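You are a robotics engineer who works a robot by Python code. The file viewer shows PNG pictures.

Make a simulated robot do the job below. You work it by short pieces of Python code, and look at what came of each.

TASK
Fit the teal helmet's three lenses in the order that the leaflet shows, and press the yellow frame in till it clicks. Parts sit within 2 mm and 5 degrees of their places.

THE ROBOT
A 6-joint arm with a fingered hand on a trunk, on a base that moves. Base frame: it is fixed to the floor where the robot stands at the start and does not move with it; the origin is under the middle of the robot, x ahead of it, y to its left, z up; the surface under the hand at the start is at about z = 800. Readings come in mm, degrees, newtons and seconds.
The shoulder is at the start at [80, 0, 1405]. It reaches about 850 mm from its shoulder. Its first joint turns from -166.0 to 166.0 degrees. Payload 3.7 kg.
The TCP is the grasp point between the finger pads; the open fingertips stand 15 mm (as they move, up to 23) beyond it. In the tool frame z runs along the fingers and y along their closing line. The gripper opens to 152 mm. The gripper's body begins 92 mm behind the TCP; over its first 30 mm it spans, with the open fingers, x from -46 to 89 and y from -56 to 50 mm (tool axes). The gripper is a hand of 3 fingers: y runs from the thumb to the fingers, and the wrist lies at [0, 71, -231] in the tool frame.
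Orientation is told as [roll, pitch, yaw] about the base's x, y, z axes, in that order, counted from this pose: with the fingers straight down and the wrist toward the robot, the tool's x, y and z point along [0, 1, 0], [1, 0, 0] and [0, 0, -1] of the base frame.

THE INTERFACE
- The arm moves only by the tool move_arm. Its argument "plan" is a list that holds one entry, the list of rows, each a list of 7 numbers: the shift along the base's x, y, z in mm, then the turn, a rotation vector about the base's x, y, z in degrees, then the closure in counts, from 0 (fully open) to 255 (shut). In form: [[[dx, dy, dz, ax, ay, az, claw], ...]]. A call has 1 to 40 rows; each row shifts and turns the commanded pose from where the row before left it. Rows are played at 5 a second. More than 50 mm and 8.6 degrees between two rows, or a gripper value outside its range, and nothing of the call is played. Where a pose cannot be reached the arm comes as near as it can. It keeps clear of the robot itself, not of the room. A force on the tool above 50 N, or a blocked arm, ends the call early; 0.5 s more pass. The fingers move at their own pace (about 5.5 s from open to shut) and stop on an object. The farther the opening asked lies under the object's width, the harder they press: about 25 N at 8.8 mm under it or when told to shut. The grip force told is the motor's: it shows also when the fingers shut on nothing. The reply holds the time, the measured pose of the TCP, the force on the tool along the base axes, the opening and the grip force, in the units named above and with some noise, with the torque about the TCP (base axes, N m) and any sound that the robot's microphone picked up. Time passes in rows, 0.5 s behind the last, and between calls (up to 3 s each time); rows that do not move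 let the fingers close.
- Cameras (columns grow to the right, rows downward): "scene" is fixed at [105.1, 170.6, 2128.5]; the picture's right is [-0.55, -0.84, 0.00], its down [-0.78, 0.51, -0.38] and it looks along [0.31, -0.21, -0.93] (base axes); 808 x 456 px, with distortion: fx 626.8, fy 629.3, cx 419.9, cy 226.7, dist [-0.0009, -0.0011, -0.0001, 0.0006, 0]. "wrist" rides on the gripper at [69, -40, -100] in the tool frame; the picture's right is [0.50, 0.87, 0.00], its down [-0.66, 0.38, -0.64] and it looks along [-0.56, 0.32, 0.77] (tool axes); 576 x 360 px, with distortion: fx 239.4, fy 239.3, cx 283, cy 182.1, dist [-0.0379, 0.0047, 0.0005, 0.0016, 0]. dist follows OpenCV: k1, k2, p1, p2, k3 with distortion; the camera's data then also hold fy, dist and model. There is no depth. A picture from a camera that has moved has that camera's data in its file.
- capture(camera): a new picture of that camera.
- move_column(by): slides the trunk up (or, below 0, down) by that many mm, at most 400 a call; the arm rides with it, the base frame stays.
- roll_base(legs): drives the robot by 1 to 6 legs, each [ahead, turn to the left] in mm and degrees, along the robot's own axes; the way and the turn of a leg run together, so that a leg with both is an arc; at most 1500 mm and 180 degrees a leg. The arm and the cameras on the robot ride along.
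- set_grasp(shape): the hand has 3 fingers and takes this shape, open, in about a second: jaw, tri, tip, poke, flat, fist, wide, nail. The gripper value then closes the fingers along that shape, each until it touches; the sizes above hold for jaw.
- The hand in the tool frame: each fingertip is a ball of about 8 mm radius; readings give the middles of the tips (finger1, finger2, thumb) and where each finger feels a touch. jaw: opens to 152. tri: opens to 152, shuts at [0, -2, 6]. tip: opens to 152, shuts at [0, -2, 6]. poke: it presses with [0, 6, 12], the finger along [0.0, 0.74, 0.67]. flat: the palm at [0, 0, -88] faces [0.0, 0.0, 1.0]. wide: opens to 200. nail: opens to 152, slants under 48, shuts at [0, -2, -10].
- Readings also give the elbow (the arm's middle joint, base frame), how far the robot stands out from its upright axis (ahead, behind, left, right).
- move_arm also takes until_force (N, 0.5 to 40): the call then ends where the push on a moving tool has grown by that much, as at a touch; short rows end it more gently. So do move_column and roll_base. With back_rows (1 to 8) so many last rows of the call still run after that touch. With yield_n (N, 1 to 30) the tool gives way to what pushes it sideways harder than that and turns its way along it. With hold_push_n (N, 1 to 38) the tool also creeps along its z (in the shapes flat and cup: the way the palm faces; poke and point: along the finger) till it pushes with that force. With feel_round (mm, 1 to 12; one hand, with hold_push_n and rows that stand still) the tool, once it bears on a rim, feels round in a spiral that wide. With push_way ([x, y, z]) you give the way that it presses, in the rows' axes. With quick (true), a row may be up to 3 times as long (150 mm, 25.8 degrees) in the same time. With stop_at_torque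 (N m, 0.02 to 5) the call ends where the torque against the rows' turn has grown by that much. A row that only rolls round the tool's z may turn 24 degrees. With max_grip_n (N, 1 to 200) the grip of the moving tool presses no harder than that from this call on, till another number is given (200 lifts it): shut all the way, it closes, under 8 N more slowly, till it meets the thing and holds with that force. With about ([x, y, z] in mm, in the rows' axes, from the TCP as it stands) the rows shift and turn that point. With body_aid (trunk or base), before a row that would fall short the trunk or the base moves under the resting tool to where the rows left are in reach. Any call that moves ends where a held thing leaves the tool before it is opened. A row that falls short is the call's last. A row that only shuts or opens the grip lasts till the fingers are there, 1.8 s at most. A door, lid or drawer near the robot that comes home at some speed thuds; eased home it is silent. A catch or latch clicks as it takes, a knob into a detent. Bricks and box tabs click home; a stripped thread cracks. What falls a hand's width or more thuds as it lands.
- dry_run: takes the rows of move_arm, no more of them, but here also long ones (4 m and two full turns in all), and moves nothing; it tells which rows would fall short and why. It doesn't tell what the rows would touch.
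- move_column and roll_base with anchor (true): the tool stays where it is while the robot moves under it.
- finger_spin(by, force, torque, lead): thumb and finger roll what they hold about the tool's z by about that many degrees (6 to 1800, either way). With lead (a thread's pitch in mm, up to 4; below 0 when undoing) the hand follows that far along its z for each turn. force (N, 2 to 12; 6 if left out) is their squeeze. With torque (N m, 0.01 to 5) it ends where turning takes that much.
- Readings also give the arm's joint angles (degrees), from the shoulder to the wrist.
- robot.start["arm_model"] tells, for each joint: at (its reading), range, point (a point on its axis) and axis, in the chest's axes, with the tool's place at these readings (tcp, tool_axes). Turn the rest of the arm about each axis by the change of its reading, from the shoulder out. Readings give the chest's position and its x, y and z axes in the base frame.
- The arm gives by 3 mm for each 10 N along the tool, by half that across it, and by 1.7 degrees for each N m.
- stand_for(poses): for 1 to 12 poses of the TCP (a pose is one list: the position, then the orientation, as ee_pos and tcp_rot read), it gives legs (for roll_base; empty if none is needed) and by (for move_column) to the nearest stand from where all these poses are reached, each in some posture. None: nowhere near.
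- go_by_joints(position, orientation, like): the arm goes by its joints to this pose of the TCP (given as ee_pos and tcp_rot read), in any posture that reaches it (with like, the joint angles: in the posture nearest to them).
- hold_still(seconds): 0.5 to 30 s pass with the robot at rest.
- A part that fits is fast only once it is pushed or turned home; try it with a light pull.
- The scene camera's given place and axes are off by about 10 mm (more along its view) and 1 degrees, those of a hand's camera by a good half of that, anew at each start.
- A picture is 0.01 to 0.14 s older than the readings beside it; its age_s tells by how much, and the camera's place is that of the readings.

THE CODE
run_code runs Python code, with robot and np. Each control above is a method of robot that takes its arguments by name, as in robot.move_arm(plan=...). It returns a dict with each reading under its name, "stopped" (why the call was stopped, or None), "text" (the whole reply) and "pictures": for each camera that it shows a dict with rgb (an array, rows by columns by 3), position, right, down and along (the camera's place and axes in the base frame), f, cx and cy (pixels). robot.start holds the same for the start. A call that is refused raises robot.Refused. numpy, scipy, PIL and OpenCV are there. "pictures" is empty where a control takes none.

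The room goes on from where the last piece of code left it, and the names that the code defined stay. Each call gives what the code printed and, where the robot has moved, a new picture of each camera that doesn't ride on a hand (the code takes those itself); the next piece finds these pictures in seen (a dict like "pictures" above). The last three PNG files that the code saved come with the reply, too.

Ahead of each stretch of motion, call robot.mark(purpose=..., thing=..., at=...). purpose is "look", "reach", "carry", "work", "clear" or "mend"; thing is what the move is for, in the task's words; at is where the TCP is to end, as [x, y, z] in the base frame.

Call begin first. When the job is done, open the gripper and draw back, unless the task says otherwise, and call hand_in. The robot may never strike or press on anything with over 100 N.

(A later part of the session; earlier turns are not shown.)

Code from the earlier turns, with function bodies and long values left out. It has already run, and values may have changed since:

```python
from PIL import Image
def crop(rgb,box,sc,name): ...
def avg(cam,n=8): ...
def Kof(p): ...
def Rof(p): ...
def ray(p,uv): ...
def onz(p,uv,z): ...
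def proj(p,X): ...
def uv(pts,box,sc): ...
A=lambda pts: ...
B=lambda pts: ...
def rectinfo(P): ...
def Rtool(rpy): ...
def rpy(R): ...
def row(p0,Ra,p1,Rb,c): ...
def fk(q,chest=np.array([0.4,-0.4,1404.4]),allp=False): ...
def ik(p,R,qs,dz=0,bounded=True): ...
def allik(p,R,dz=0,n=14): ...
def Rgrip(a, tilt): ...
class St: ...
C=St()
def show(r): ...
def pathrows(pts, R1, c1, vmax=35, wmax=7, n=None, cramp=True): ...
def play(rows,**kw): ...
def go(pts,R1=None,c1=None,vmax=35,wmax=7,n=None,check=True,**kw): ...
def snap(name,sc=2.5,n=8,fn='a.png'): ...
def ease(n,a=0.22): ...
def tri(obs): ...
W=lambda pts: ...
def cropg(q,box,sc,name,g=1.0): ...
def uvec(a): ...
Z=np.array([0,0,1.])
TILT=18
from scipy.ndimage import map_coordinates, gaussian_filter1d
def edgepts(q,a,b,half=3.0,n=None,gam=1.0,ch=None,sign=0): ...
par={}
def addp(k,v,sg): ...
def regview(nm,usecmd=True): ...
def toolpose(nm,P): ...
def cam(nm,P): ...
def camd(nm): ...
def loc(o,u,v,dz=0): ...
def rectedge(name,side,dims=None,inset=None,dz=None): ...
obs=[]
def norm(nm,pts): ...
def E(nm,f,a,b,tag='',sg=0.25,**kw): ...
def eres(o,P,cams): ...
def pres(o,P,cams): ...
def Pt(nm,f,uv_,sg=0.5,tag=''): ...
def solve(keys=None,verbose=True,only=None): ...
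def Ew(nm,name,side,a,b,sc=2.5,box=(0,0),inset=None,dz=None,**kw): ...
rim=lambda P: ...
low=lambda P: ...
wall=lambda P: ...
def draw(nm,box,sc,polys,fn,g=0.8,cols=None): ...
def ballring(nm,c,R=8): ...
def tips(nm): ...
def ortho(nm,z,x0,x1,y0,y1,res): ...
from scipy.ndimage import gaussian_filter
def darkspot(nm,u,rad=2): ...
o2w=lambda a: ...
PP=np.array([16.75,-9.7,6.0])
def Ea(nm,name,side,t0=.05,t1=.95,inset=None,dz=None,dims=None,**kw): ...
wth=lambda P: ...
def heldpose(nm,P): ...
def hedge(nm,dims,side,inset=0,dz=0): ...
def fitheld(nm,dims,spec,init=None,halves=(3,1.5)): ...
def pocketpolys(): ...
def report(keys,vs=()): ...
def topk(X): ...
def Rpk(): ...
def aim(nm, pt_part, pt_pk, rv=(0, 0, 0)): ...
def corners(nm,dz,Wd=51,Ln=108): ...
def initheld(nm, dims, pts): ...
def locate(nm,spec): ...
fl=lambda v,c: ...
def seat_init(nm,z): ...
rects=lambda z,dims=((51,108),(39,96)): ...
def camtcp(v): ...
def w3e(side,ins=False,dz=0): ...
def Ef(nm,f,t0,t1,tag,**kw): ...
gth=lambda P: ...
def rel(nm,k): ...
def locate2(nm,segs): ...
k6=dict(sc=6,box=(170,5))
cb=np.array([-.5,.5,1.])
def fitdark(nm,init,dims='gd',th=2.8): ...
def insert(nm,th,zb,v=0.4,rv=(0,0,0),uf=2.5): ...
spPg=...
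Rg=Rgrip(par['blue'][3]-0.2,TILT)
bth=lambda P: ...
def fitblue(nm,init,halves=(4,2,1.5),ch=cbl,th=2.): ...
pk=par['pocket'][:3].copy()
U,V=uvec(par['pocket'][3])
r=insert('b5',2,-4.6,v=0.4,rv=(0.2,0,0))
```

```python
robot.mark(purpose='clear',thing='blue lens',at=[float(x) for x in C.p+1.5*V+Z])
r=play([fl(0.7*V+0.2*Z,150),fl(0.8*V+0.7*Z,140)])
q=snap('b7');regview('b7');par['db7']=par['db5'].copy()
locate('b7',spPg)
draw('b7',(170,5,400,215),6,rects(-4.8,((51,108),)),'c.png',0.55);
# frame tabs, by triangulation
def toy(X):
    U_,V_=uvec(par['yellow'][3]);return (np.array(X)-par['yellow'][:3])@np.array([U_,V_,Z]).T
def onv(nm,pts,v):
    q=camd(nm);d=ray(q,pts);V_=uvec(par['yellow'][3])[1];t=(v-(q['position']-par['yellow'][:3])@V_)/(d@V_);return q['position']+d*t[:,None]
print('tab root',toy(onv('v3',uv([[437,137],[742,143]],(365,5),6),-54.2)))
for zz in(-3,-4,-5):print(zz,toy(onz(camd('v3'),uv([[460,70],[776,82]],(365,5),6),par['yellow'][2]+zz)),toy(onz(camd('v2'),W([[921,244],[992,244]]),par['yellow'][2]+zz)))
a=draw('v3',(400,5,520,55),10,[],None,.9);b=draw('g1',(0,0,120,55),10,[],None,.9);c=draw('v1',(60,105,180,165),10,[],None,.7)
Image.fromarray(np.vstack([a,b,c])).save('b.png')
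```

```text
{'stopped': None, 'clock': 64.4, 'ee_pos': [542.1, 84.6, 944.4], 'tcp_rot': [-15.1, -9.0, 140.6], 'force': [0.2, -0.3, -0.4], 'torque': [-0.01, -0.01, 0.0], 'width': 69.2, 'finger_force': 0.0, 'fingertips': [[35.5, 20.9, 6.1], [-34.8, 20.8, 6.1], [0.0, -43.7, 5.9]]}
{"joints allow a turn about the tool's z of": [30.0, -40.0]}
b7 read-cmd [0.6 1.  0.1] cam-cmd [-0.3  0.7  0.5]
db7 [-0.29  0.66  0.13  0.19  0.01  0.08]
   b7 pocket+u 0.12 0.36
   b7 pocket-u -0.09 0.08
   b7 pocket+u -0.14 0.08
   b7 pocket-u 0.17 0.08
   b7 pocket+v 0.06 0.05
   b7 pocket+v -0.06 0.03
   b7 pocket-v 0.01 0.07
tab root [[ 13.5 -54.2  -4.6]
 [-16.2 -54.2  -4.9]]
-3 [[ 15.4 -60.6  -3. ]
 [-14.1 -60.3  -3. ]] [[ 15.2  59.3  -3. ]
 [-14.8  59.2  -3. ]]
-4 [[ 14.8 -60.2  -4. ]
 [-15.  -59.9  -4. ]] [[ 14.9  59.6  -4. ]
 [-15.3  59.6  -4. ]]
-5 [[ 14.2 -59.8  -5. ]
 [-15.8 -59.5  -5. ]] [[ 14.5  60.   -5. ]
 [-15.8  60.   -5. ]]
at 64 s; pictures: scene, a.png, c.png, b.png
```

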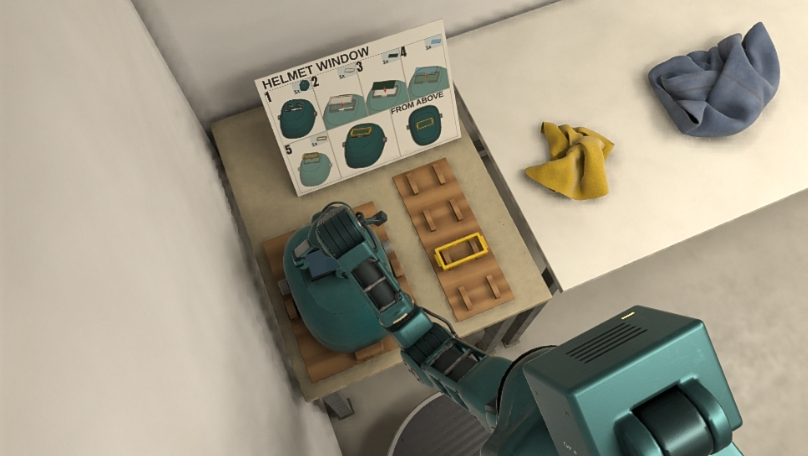

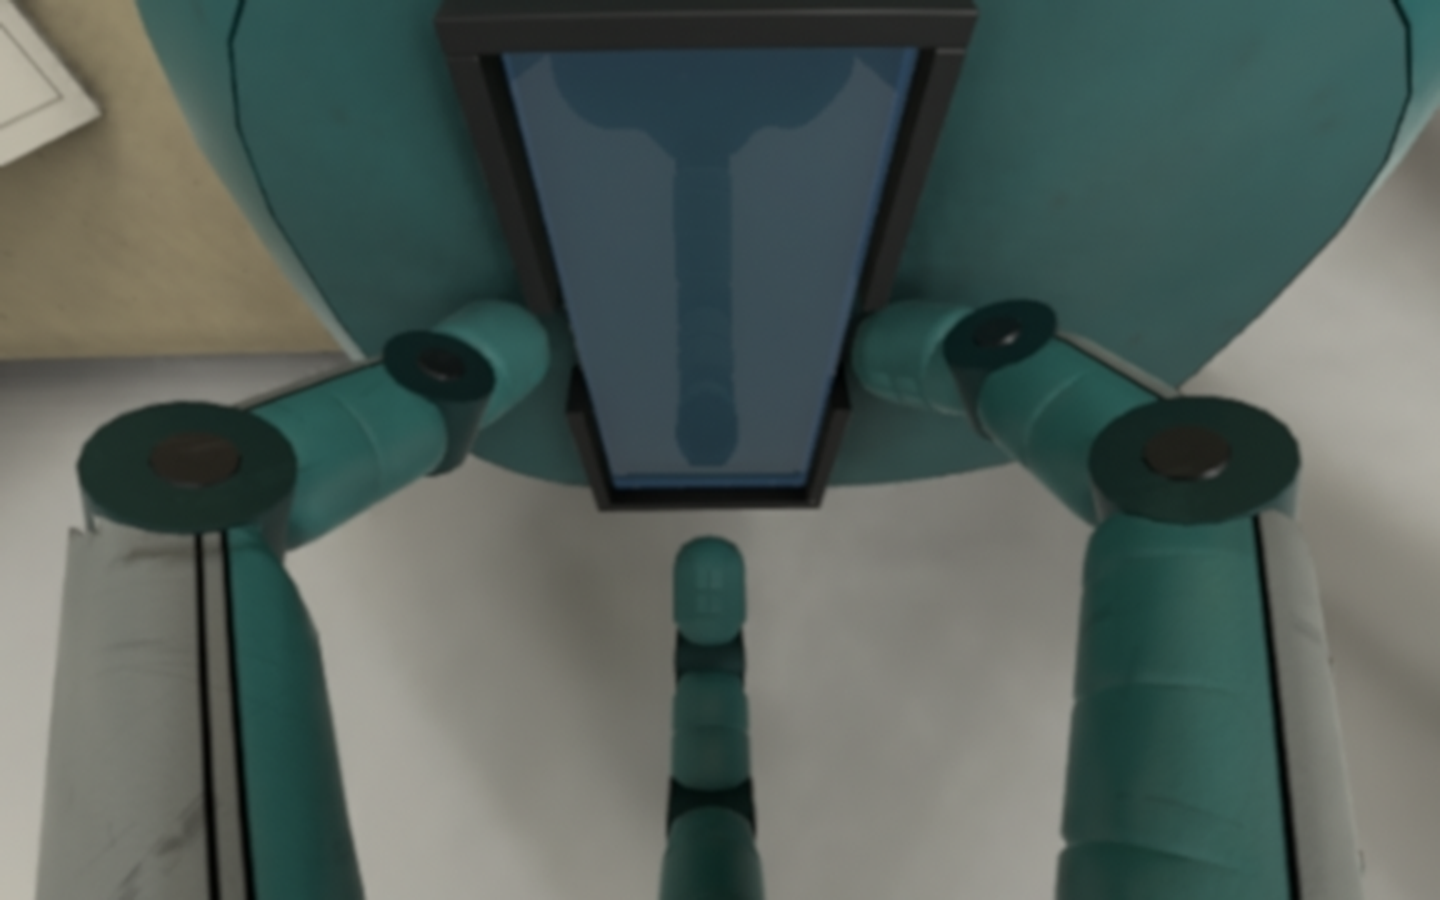

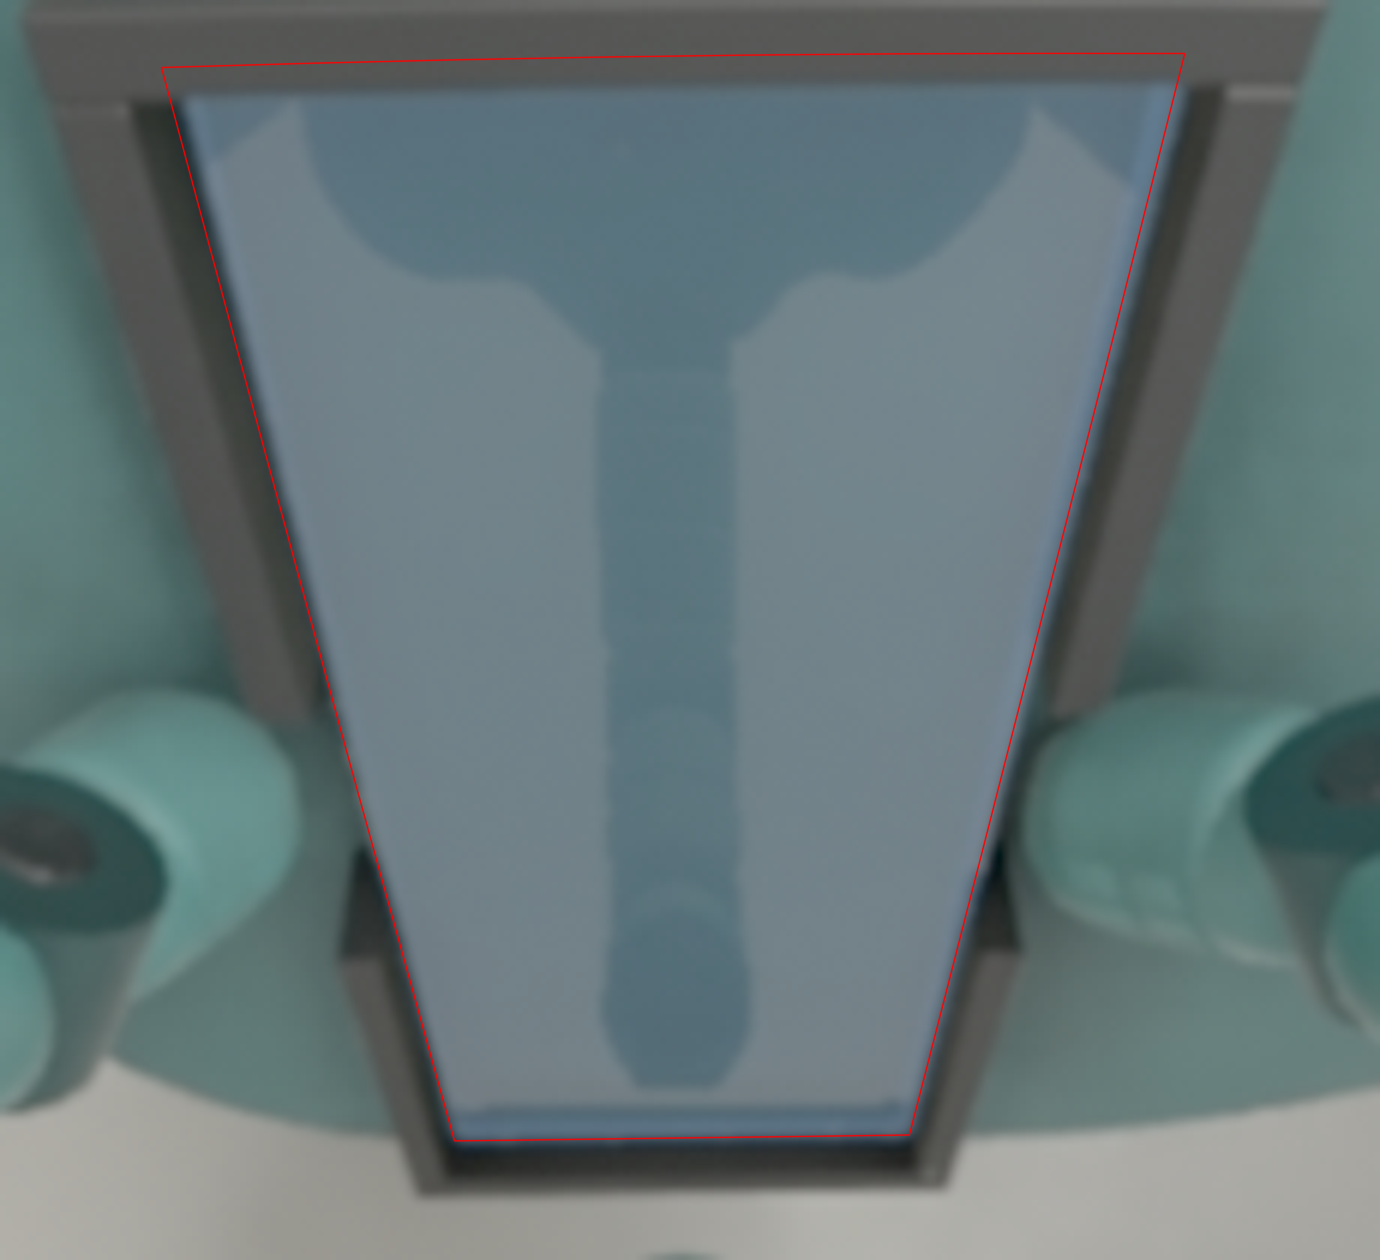

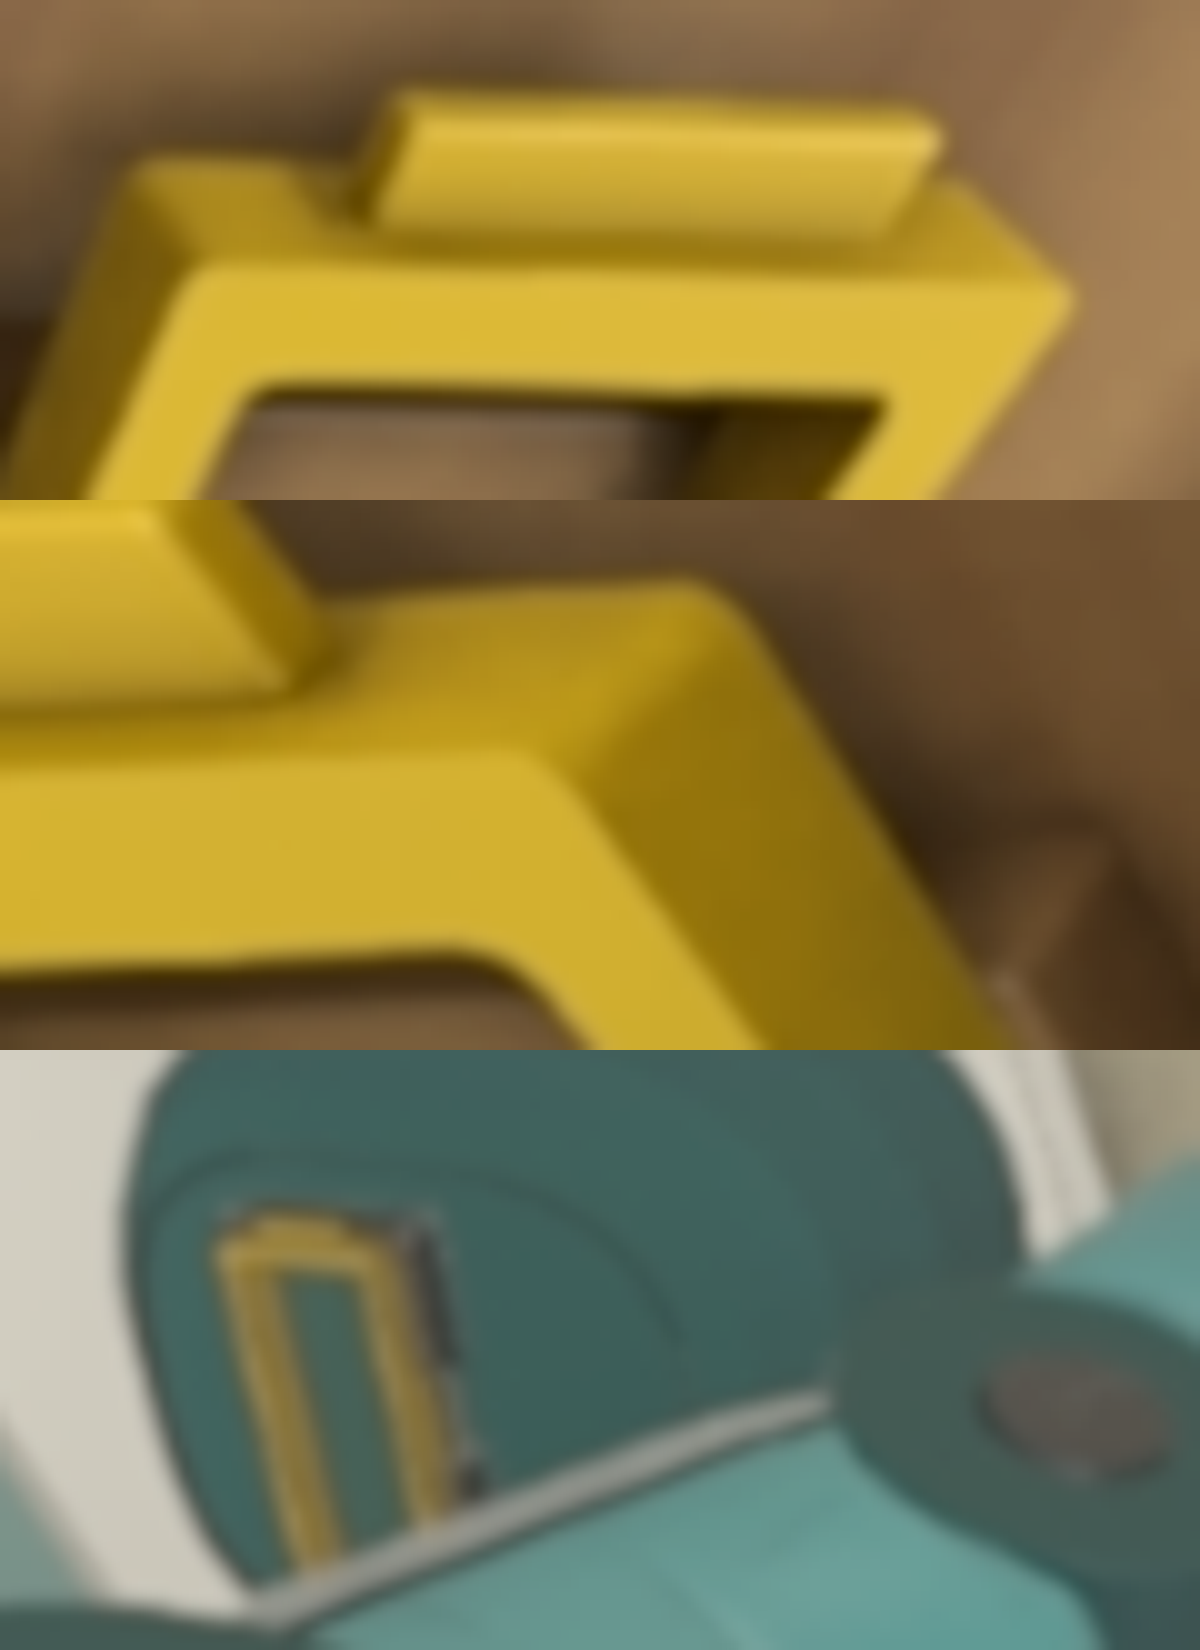

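```python
Rg=Rgrip(par['yellow'][3]-0.15,TILT);tgt=par['yellow'][:3]-5.5*Z-Rg@PP
up=[fl(2*Z,138),fl(5*Z,136),fl(8*Z,134)]
p_=C.p.copy();c_=C.c;C.p=p_+15*Z;C.c=134
rest=pathrows([C.p+[0,-20,25],[480,-120,1010],tgt+[0,-5,140],tgt+17*Z],Rg,134,vmax=32);C.p=p_;C.c=c_
rows=up+rest;print(np.cumsum(np.array(rows)[:,:3],0)+C.p);t=robot.dry_run(plan=[rows])['text'];print(t[:200])
print('helmet side',topk(onz(camd('v8'),W([[900,118],[520,130]]),800)),'knob',topk(tri([(camd('v3'),W([781,535])),(camd('v4'),W([803,671]))])[0]))
print(topk(np.cumsum(np.array(rows)[:,:3],0)+C.p+Rg@np.array([-38,22,6])))
```

```text
[[ 541.5   83.6  946.3]
 [ 541.5   83.6  951.3]
 [ 541.5   83.6  959.3]
 [ 541.2   80.6  962.1]
 [ 538.9   69.7  967.9]
 [ 533.5   50.3  974.1]
 [ 524.8   22.7  979.4]
 [ 515.3   -5.2  982.1]
 [ 505.3  -33.   982.3]
 [ 494.9  -60.6  979.8]
 [ 484.1  -87.5  974. ]
 [ 473.4 -113.1  963.9]
 [ 463.1 -136.   948.4]
 [ 454.2 -154.2  926.9]
 [ 447.8 -166.   900.7]
 [ 444.1 -171.7  872.1]
 [ 442.9 -173.   851.2]
 [ 442.6 -172.9  838.6]
 [ 442.6 -172.8  834.4]]
every row is in reach
fingertips at the last pose, as now bent (base frame): [[404.0, -184.0, 823.0], [450.0, -132.0, 842.0], [477.0, -198.0, 822.0]]
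helmet side [[ -75.7 -108.6 -136.5]
 [  80.2 -104.5 -136.5]] knob [  16.7 -127.7 -106.7]
[[   0.2   60.9   17.7]
 [   0.2   60.9   22.7]
 [   0.2   60.9   30.7]
 [   0.4   57.8   33.5]
 [   0.2   46.7   39.3]
 [  -1.6   26.7   45.5]
 [  -5.    -2.1   50.8]
 [  -9.1  -31.2   53.5]
 [ -13.8  -60.5   53.7]
 [ -18.9  -89.5   51.2]
 [ -24.4 -118.    45.4]
 [ -30.2 -145.1   35.3]
 [ -36.1 -169.6   19.8]
 [ -41.4 -189.1   -1.6]
 [ -45.5 -201.9  -27.9]
 [ -48.1 -208.2  -56.5]
 [ -49.1 -209.7  -77.4]
 [ -49.3 -209.6  -90. ]
 [ -49.4 -209.5  -94.2]]
at 64 s; pictures: scene
```

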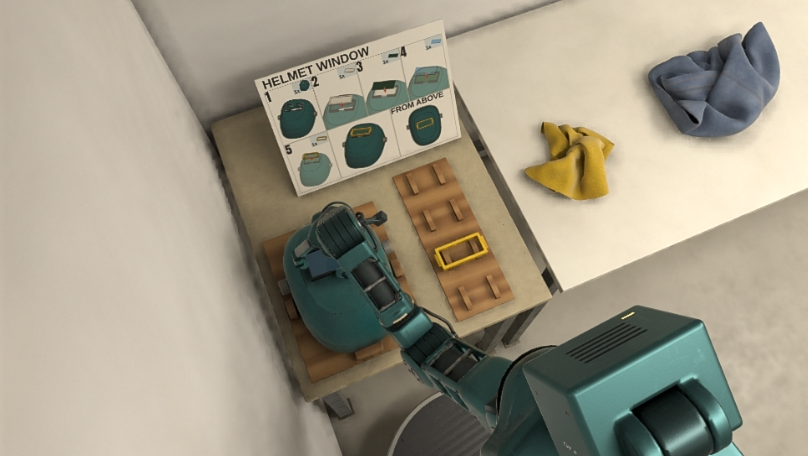

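```python
robot.mark(purpose='reach',thing='yellow frame',at=[float(x) for x in tgt])
r=play(rows);q=snap('y1');regview('y1')
addp('yd',[51.5,108.7],.01);cy=np.array([.6,.6,-1.2])
def fityel(nm,init,halves=(4,2,1.5),extra=()):
    if 'd'+nm not in par: regview(nm)
    addp('h'+nm,init,[3,3,3,3,3,3])
    for half in halves:
        obs[:]=[o for o in obs if not(o['v']==nm and o['tag'].startswith('held'))]
        for side,t0,t1,ins,dz in (('+u',.03,.33,0,0),('-u',.03,.33,0,0),('+u',.68,.97,0,0),('-u',.68,.97,0,0),('+v',.04,.2,0,0),('+v',.8,.96,0,0),('-v',.1,.9,6.4,0))+tuple(extra):
            Ef(nm,hedge(nm,'yd',side,ins,dz),t0,t1,'held'+side,half=half,ch=cy)
        solve(['h'+nm],only=[nm],verbose=False)
    report(['h'+nm],[nm])
fityel('y1',[0,0,-11.5,0,0,0]);print(rel('y1','yellow'))
```

```text
{'stopped': None, 'clock': 68.7, 'ee_pos': [441.7, -173.2, 833.8], 'tcp_rot': [-15.6, -9.4, 140.8], 'force': [0.5, -0.8, 0.3], 'torque': [0.0, 0.0, 0.04], 'width': 71.4, 'finger_force': 0.0, 'fingertips': [[37.5, 21.3, 5.7], [-37.6, 22.3, 6.2], [0.0, -43.7, 5.9]]}
{"joints allow a turn about the tool's z of": [80.0, 0.0]}
y1 read-cmd [-0.9 -0.4 -0.6] cam-cmd [0.5 1.9 0.6]
hy1 [  0.29  -0.38 -11.93  -0.32  -0.31  -0.2 ]
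   y1 held+u 0.01 0.05
   y1 held-u -0.0 0.04
   y1 held+u -0.03 0.14
   y1 held-u 0.03 0.09
   y1 held+v -0.01 0.02
   y1 held+v -0.01 0.05
   y1 held-v 0.0 0.08
(array([-0.2,  0.2, 11.4]), array([ 0.1,  0.2, -0. ]))
at 69 s; pictures: scene, a.png
```

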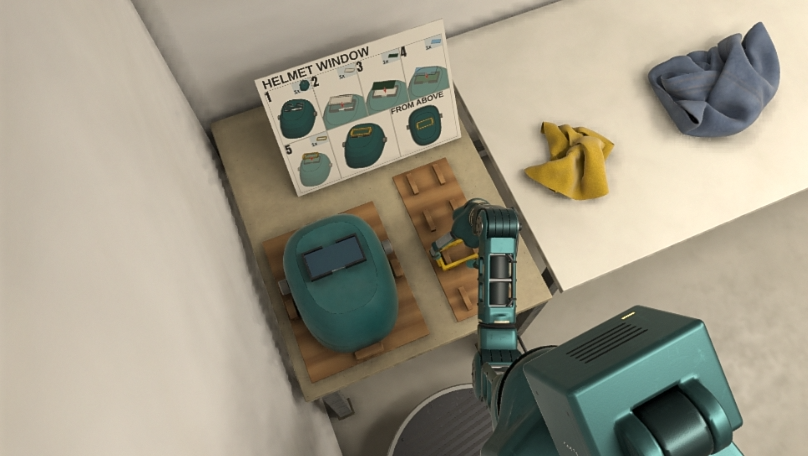

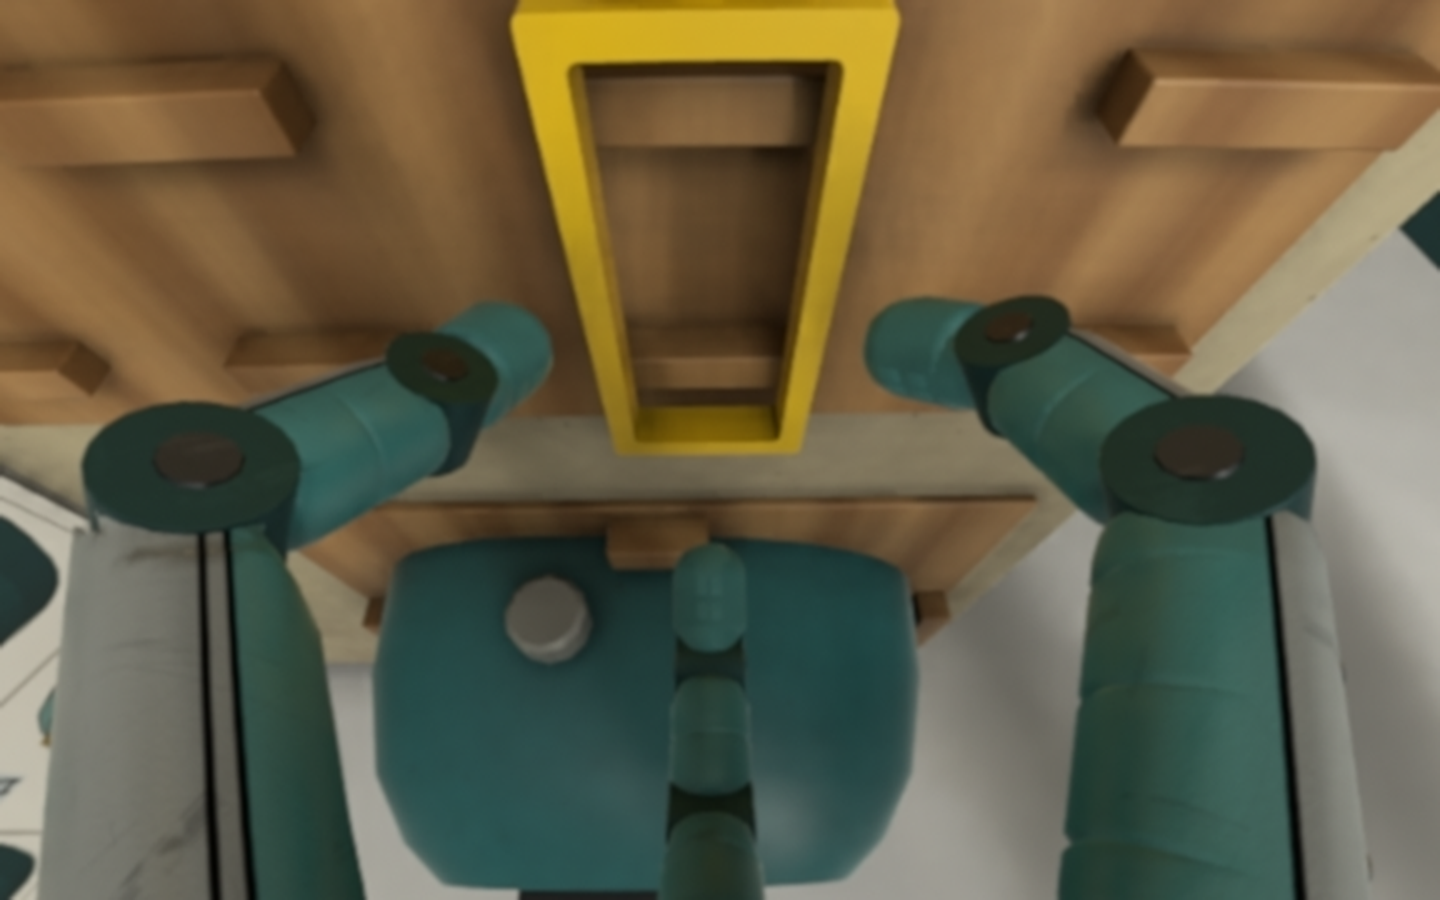

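```python
Ug,Vg=uvec(par['yellow'][3])
r=go([C.p+0.25*Ug-0.2*Vg-17.2*Z],None,138,vmax=5,until_force=5)
if not r['stopped']:
    r=play([[0,0,0,0,0,0,174]],max_grip_n=20)
q=snap('y2');fityel('y2',[0,1.2,5.7,0,0,0])
```

```text
{'stopped': None, 'clock': 70.1, 'ee_pos': [442.7, -172.9, 817.9], 'tcp_rot': [-15.6, -9.3, 140.8], 'force': [-0.5, 0.0, 0.2], 'torque': [-0.03, -0.01, -0.03], 'width': 71.4, 'finger_force': 0.0, 'fingertips': [[37.5, 21.3, 5.7], [-37.6, 22.3, 6.2], [0.0, -43.7, 5.9]]}
{"joints allow a turn about the tool's z of": [90.0, 0.0]}
{'stopped': None, 'clock': 71.2, 'ee_pos': [442.7, -172.8, 817.6], 'tcp_rot': [-15.6, -9.3, 140.8], 'force': [1.0, 0.1, 0.0], 'torque': [-0.02, 0.0, 0.0], 'width': 51.9, 'finger_force': 15.4, 'fingertips': [[29.6, 17.3, 5.1], [-7.1, 3.8, -4.2], [0.1, -34.5, 4.5]]}
{'mean force': [-0.1, -0.04, 0.15], 'touch': [[27.5, 12.8, 5.2], None, [1.3, -31.7, 5.9]], "joints allow a turn about the tool's z of": [90.0, 0.0]}
y2 read-cmd [-0.1  0.2  0.4] cam-cmd [-1.3  1.  -0.3]
hy2 [ 0.31  0.19  7.03  1.74  0.13 -0.38]
   y2 held+u 0.05 0.04
   y2 held-u -0.05 0.04
   y2 held+u -0.21 0.09
   y2 held-u 0.2 0.08
   y2 held+v -0.05 0.07
   y2 held+v -0.08 0.06
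   y2 held-v 0.03 0.15
at 71 s; pictures: scene, a.png
```

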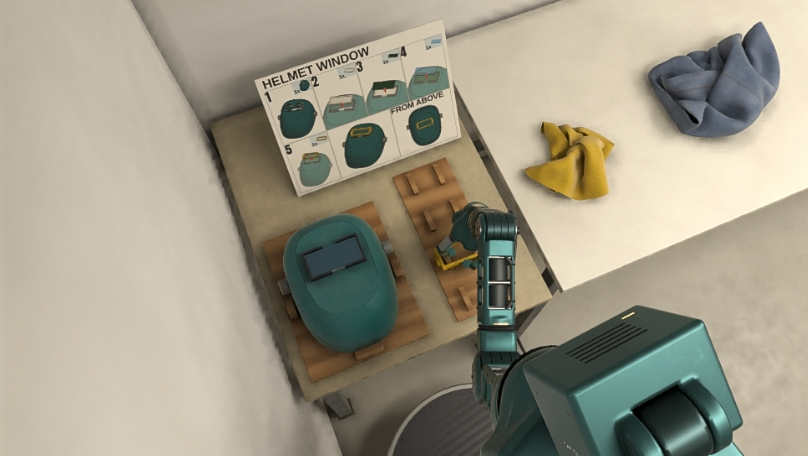

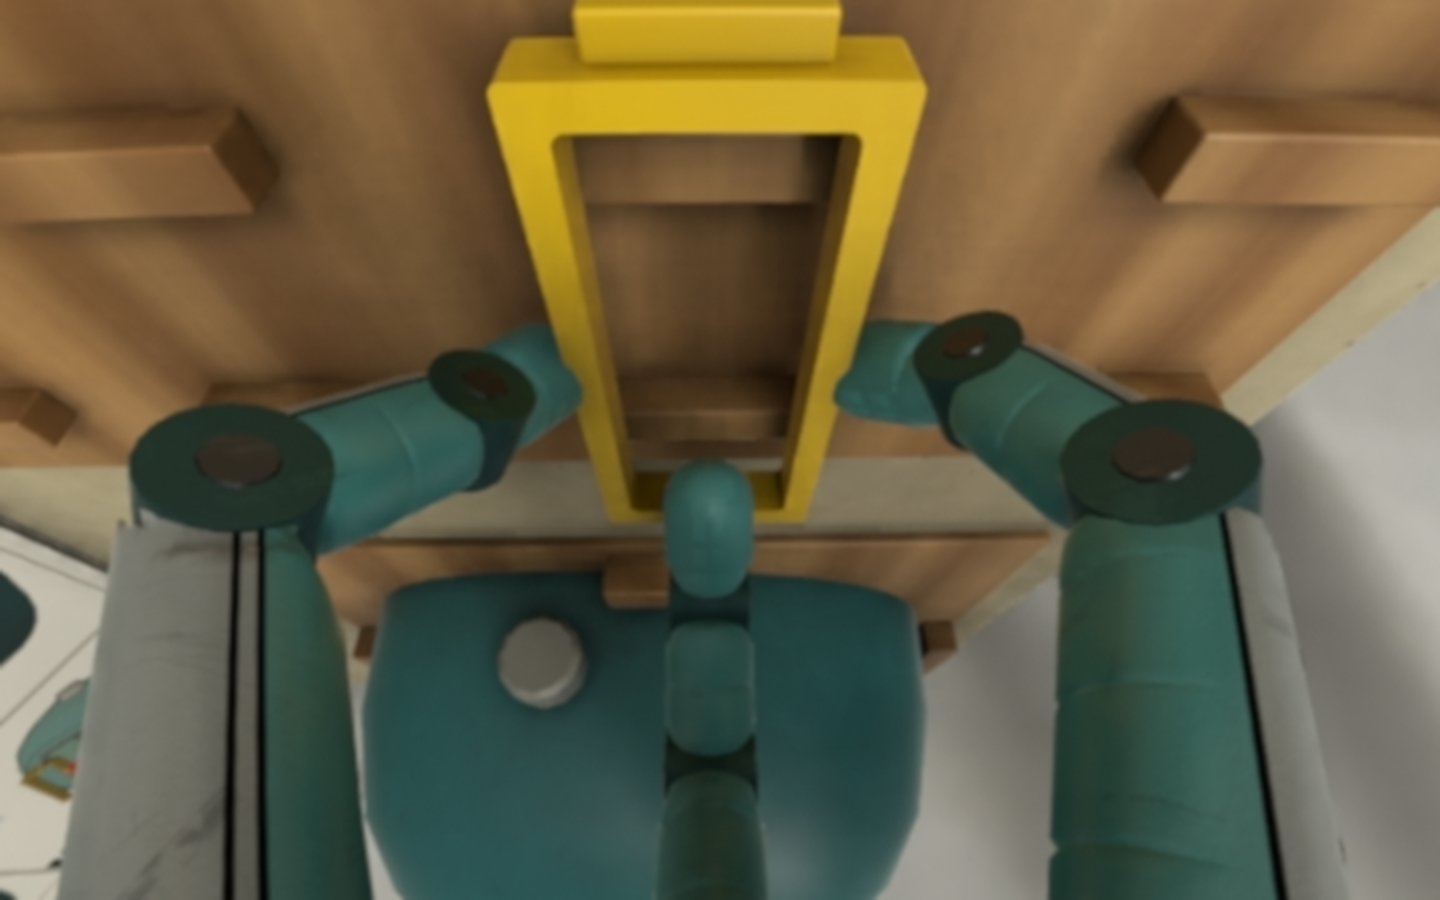

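```python
cp,cR,pt,Rt=aim('y2',[0,0,-12],[0.3,-9,7])
robot.mark(purpose='carry',thing='yellow frame',at=[float(x) for x in cp+9.4*V-11*Z])
pts=[C.p+[0,0,170],cp+[-50,-190,45],cp]
rows=pathrows(pts,cR,C.c,vmax=30);print(topk(np.cumsum(np.array(rows)[:,:3],0)+C.p+Rg@PP)+[0,60,-5])
r=go(pts,cR,vmax=30)
q=snap('y3');fityel('y3',par['hy2'],halves=(6,4,2,1.5))
draw('y3',(170,0,400,215),6,pocketpolys()[:8],'c.png',0.55);
```

```text
[[ -49.  -209.8 -132.1]
 [ -48.9 -209.7 -120.6]
 [ -48.5 -208.8 -101.4]
 [ -47.2 -206.1  -74.6]
 [ -44.7 -200.2  -46.6]
 [ -40.7 -189.7  -20.1]
 [ -35.1 -172.7    2.3]
 [ -28.6 -149.4   17.5]
 [ -22.4 -122.4   25.2]
 [ -16.9  -94.3   27.6]
 [ -12.3  -65.9   26.6]
 [  -8.4  -37.5   23.4]
 [  -5.1   -9.3   18.9]
 [  -2.5   17.    13.8]
 [  -0.9   35.8    9.8]
 [  -0.1   47.     7.2]
 [   0.2   50.8    6.4]]
{'stopped': None, 'clock': 75.1, 'ee_pos': [540.7, 75.1, 960.0], 'tcp_rot': [-14.5, -7.9, 140.7], 'force': [0.0, -0.3, -0.8], 'torque': [0.0, 0.0, -0.05], 'width': 52.2, 'finger_force': 11.4, 'fingertips': [[31.1, 17.6, 6.2], [-17.5, 10.2, 0.8], [-0.1, -35.2, 6.0]]}
{'touch': [[27.6, 12.9, 6.1], None, [2.9, -30.7, 7.0]], "joints allow a turn about the tool's z of": [30.0, -40.0]}
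y3 read-cmd [1.1 1.2 0.5] cam-cmd [1.9 1.1 1.2]
hy3 [ 0.37  0.23  6.12  0.89  0.22 -0.35]
   y3 held+u 0.03 0.04
   y3 held-u -0.04 0.07
   y3 held+u -0.14 0.11
   y3 held-u 0.16 0.22
   y3 held+v -0.05 0.02
   y3 held+v -0.04 0.06
   y3 held-v 0.02 0.07
at 75 s; pictures: scene, a.png, c.png
```

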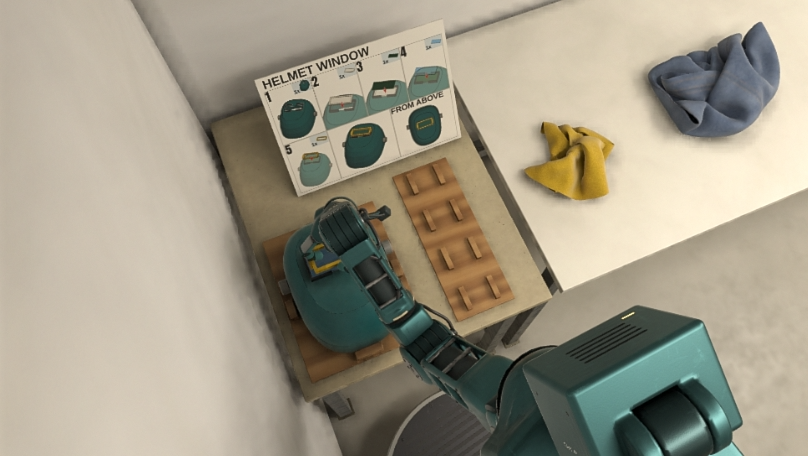

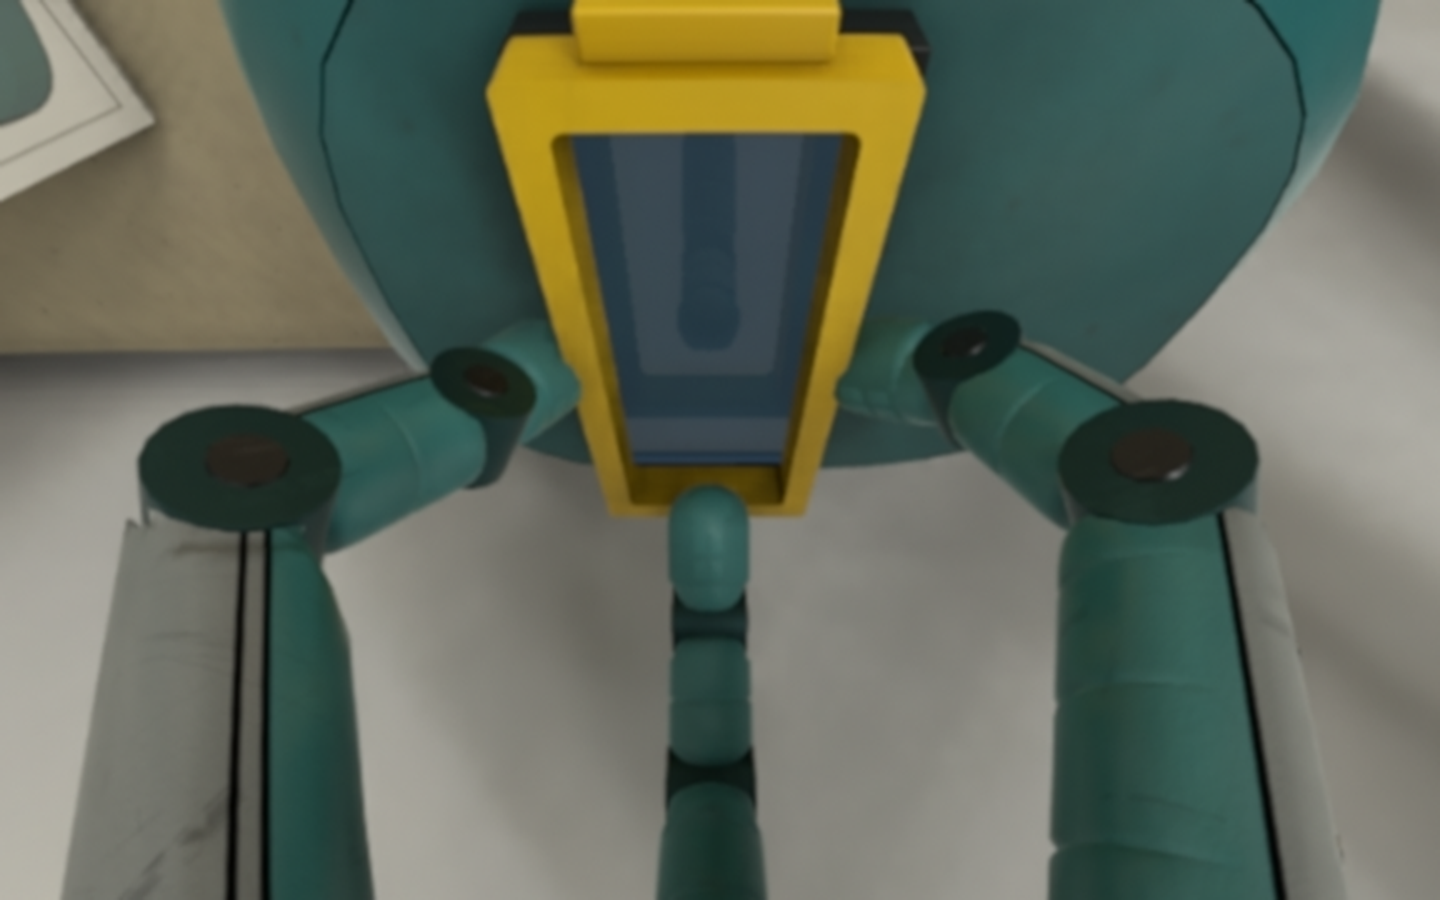

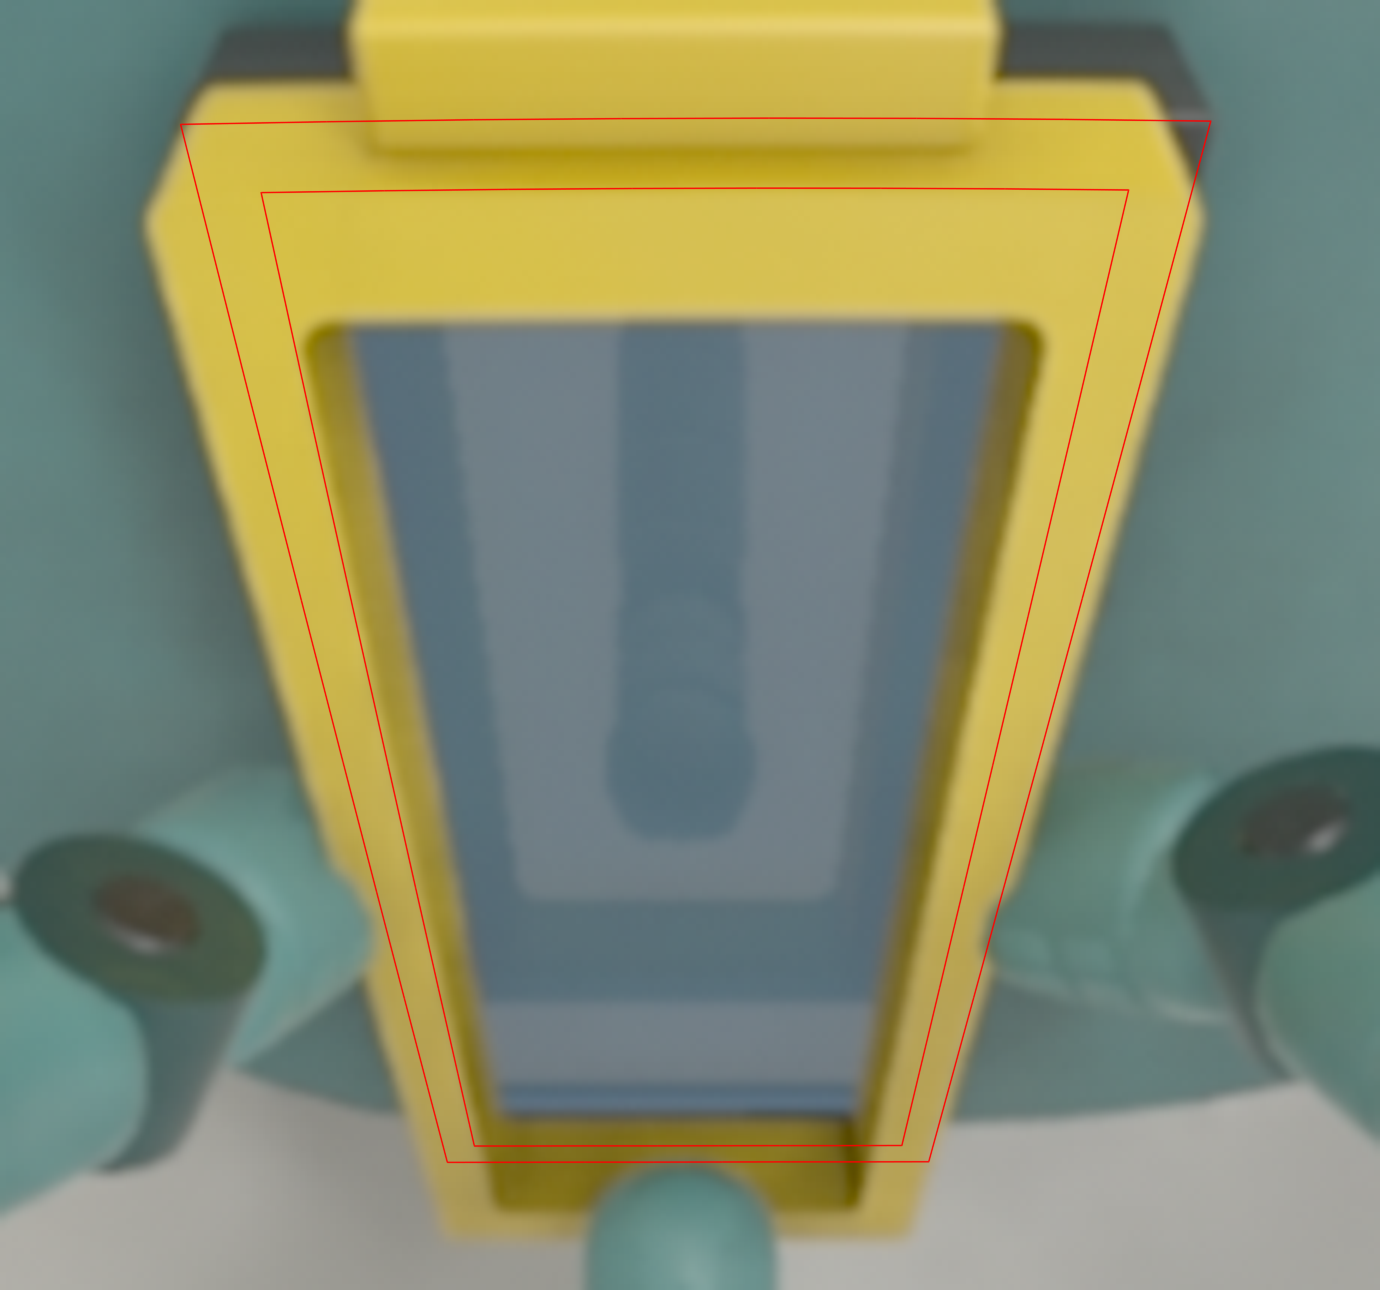

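```python
k60=dict(sc=6,box=(170,0))
def vedge(a,b):
    return lambda P:(loc(P['pocket'],a*P['pocket_d'][0]/2,b*P['pocket_d'][1]/2),loc(P['pocket'],a*P['pocket_d'][0]/2,b*P['pocket_d'][1]/2,-13))
locate2('y3',[('-v',[245,27],[335,25],dict(half=2,dz=low,**k60)),('-v',[1020,22],[1150,23],dict(half=2,dz=low,**k60)),('-u',[1208,135],[1200,165],dict(half=1.5,**k60))])
fityel('y3',par['hy3'],halves=(2,1.5),extra=(('-v',.03,.14,0,-12),('-v',.86,.97,0,-12)))
report(['dy3']);corners('y3',-12)
# helmet outline as a cross-check
def outline(nm,angs):
    qq=camd(nm);g=gaussian_filter(qq['rgbf'][...,1],.6);out=[]
    for a in angs:
        rr_=np.arange(55,125,.1);d=np.cos(np.radians(a))*U+np.sin(np.radians(a))*V;X=pk-13.4*Z+rr_[:,None]*d;x=proj(qq,X)
        pr=map_coordinates(g,[x[:,1],x[:,0]],order=1,mode='nearest');m=gaussian_filter1d(pr,5,order=2);out.append(rr_[np.argmax(m[10:-10])+10])
    return np.array(out)
with np.printoptions(precision=2):
    for nm in('g5','g7','b5','b7','v14','y3'): print(nm,outline(nm,[-35,-30,-25,-20,-15,-10,0,10]),outline(nm,[205,200,195,190,185]))
```

```text
hy3 [ 0.36  0.38  6.04  0.93  0.15 -0.34]
   y3 pocket-v 0.09 0.07
   y3 pocket-v -0.08 0.01
   y3 pocket-u -0.0 0.03
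   y3 held+u 0.13 0.04
   y3 held-u -0.15 0.05
   y3 held+u -0.09 0.11
   y3 held-u 0.15 0.23
   y3 held+v -0.03 0.02
   y3 held+v 0.05 0.06
   y3 held-v 0.3 0.06
   y3 held-v -0.1 0.05
   y3 held-v -0.18 0.07
dy3 [ 0.23  0.47  0.06 -0.   -0.04  0.14]
centre [ 1.34 -7.87 18.31] rot [-0.75 -0.17  0.13]
[[ 26.76  46.02   5.68]
 [-24.24  45.91   5.53]
 [ 26.99 -61.97   7.09]
 [-24.01 -62.08   6.94]]
tips [[-29.81  -7.45  12.26]
 [  0.53  28.12  28.4 ]
 [ 31.51  -6.41  12.96]]
g5 [108.  108.  103.  110.9  76.6  75.4  74.8  75.2] [110.5 113.  114.2 114.7 113.8]
g7 [104.7  80.5  99.5 110.4  76.3  75.2  74.5  64.9] [110.7 113.2 114.4 114.8 114.1]
b5 [107.2 107.2 117.2 111.3  76.4  75.2  74.5  74.9] [110.6 113.  114.3 114.7 113.8]
b7 [104.2  80.4  99.8 110.8  76.3  75.1  74.5  71.8] [110.6 113.1 114.4 114.8 114. ]
v14 [ 80.7  80.2 114.2 123.9 114.1  75.2  74.5  69.7] [110.4 113.  114.4 114.9 114.2]
y3 [115.  123.9 123.1 115.1  77.3  76.   75.3  75.8] [110.9 113.5 114.9 115.4 114.5]
at 75 s; pictures: none, as the robot has not moved
```

```python
cp,cR,pt,Rt=aim('y3',[0,0,-12],[0.2,0.4,2.4])
r=go([cp+[0,0,3],cp],cR,vmax=4)
q=snap('y4');regview('y4');par['dy4']=par['dy3'].copy()
ex=(('-v',.03,.14,0,-12),('-v',.86,.97,0,-12))
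fityel('y4',par['hy3'],halves=(3,2,1.5),extra=ex)
draw('y4',(170,0,400,215),6,pocketpolys()[:8],'c.png',0.5);
```

```text
{'stopped': None, 'clock': 76.4, 'ee_pos': [539.1, 82.7, 956.4], 'tcp_rot': [-14.9, -8.4, 140.7], 'force': [0.1, -0.1, -0.6], 'torque': [0.0, -0.01, 0.02], 'width': 51.6, 'finger_force': 8.9, 'fingertips': [[31.1, 17.6, 6.2], [-16.6, 9.6, 2.0], [-0.1, -35.2, 6.0]]}
{'touch': [[28.0, 12.6, 5.9], None, [2.3, -30.7, 5.8]], "joints allow a turn about the tool's z of": [30.0, -40.0]}
y4 read-cmd [-0.9  0.5  0.6] cam-cmd [-1.5  0.5  1.7]
hy4 [ 0.33  0.45  5.96  0.84 -0.12 -0.33]
   y4 held+u 0.22 0.07
   y4 held-u -0.24 0.05
   y4 held+u -0.1 0.17
   y4 held-u 0.12 0.2
   y4 held+v 0.04 0.03
   y4 held+v 0.04 0.04
   y4 held-v 0.6 0.08
   y4 held-v -0.29 0.13
   y4 held-v -0.27 0.03
at 76 s; pictures: scene, a.png, c.png
```

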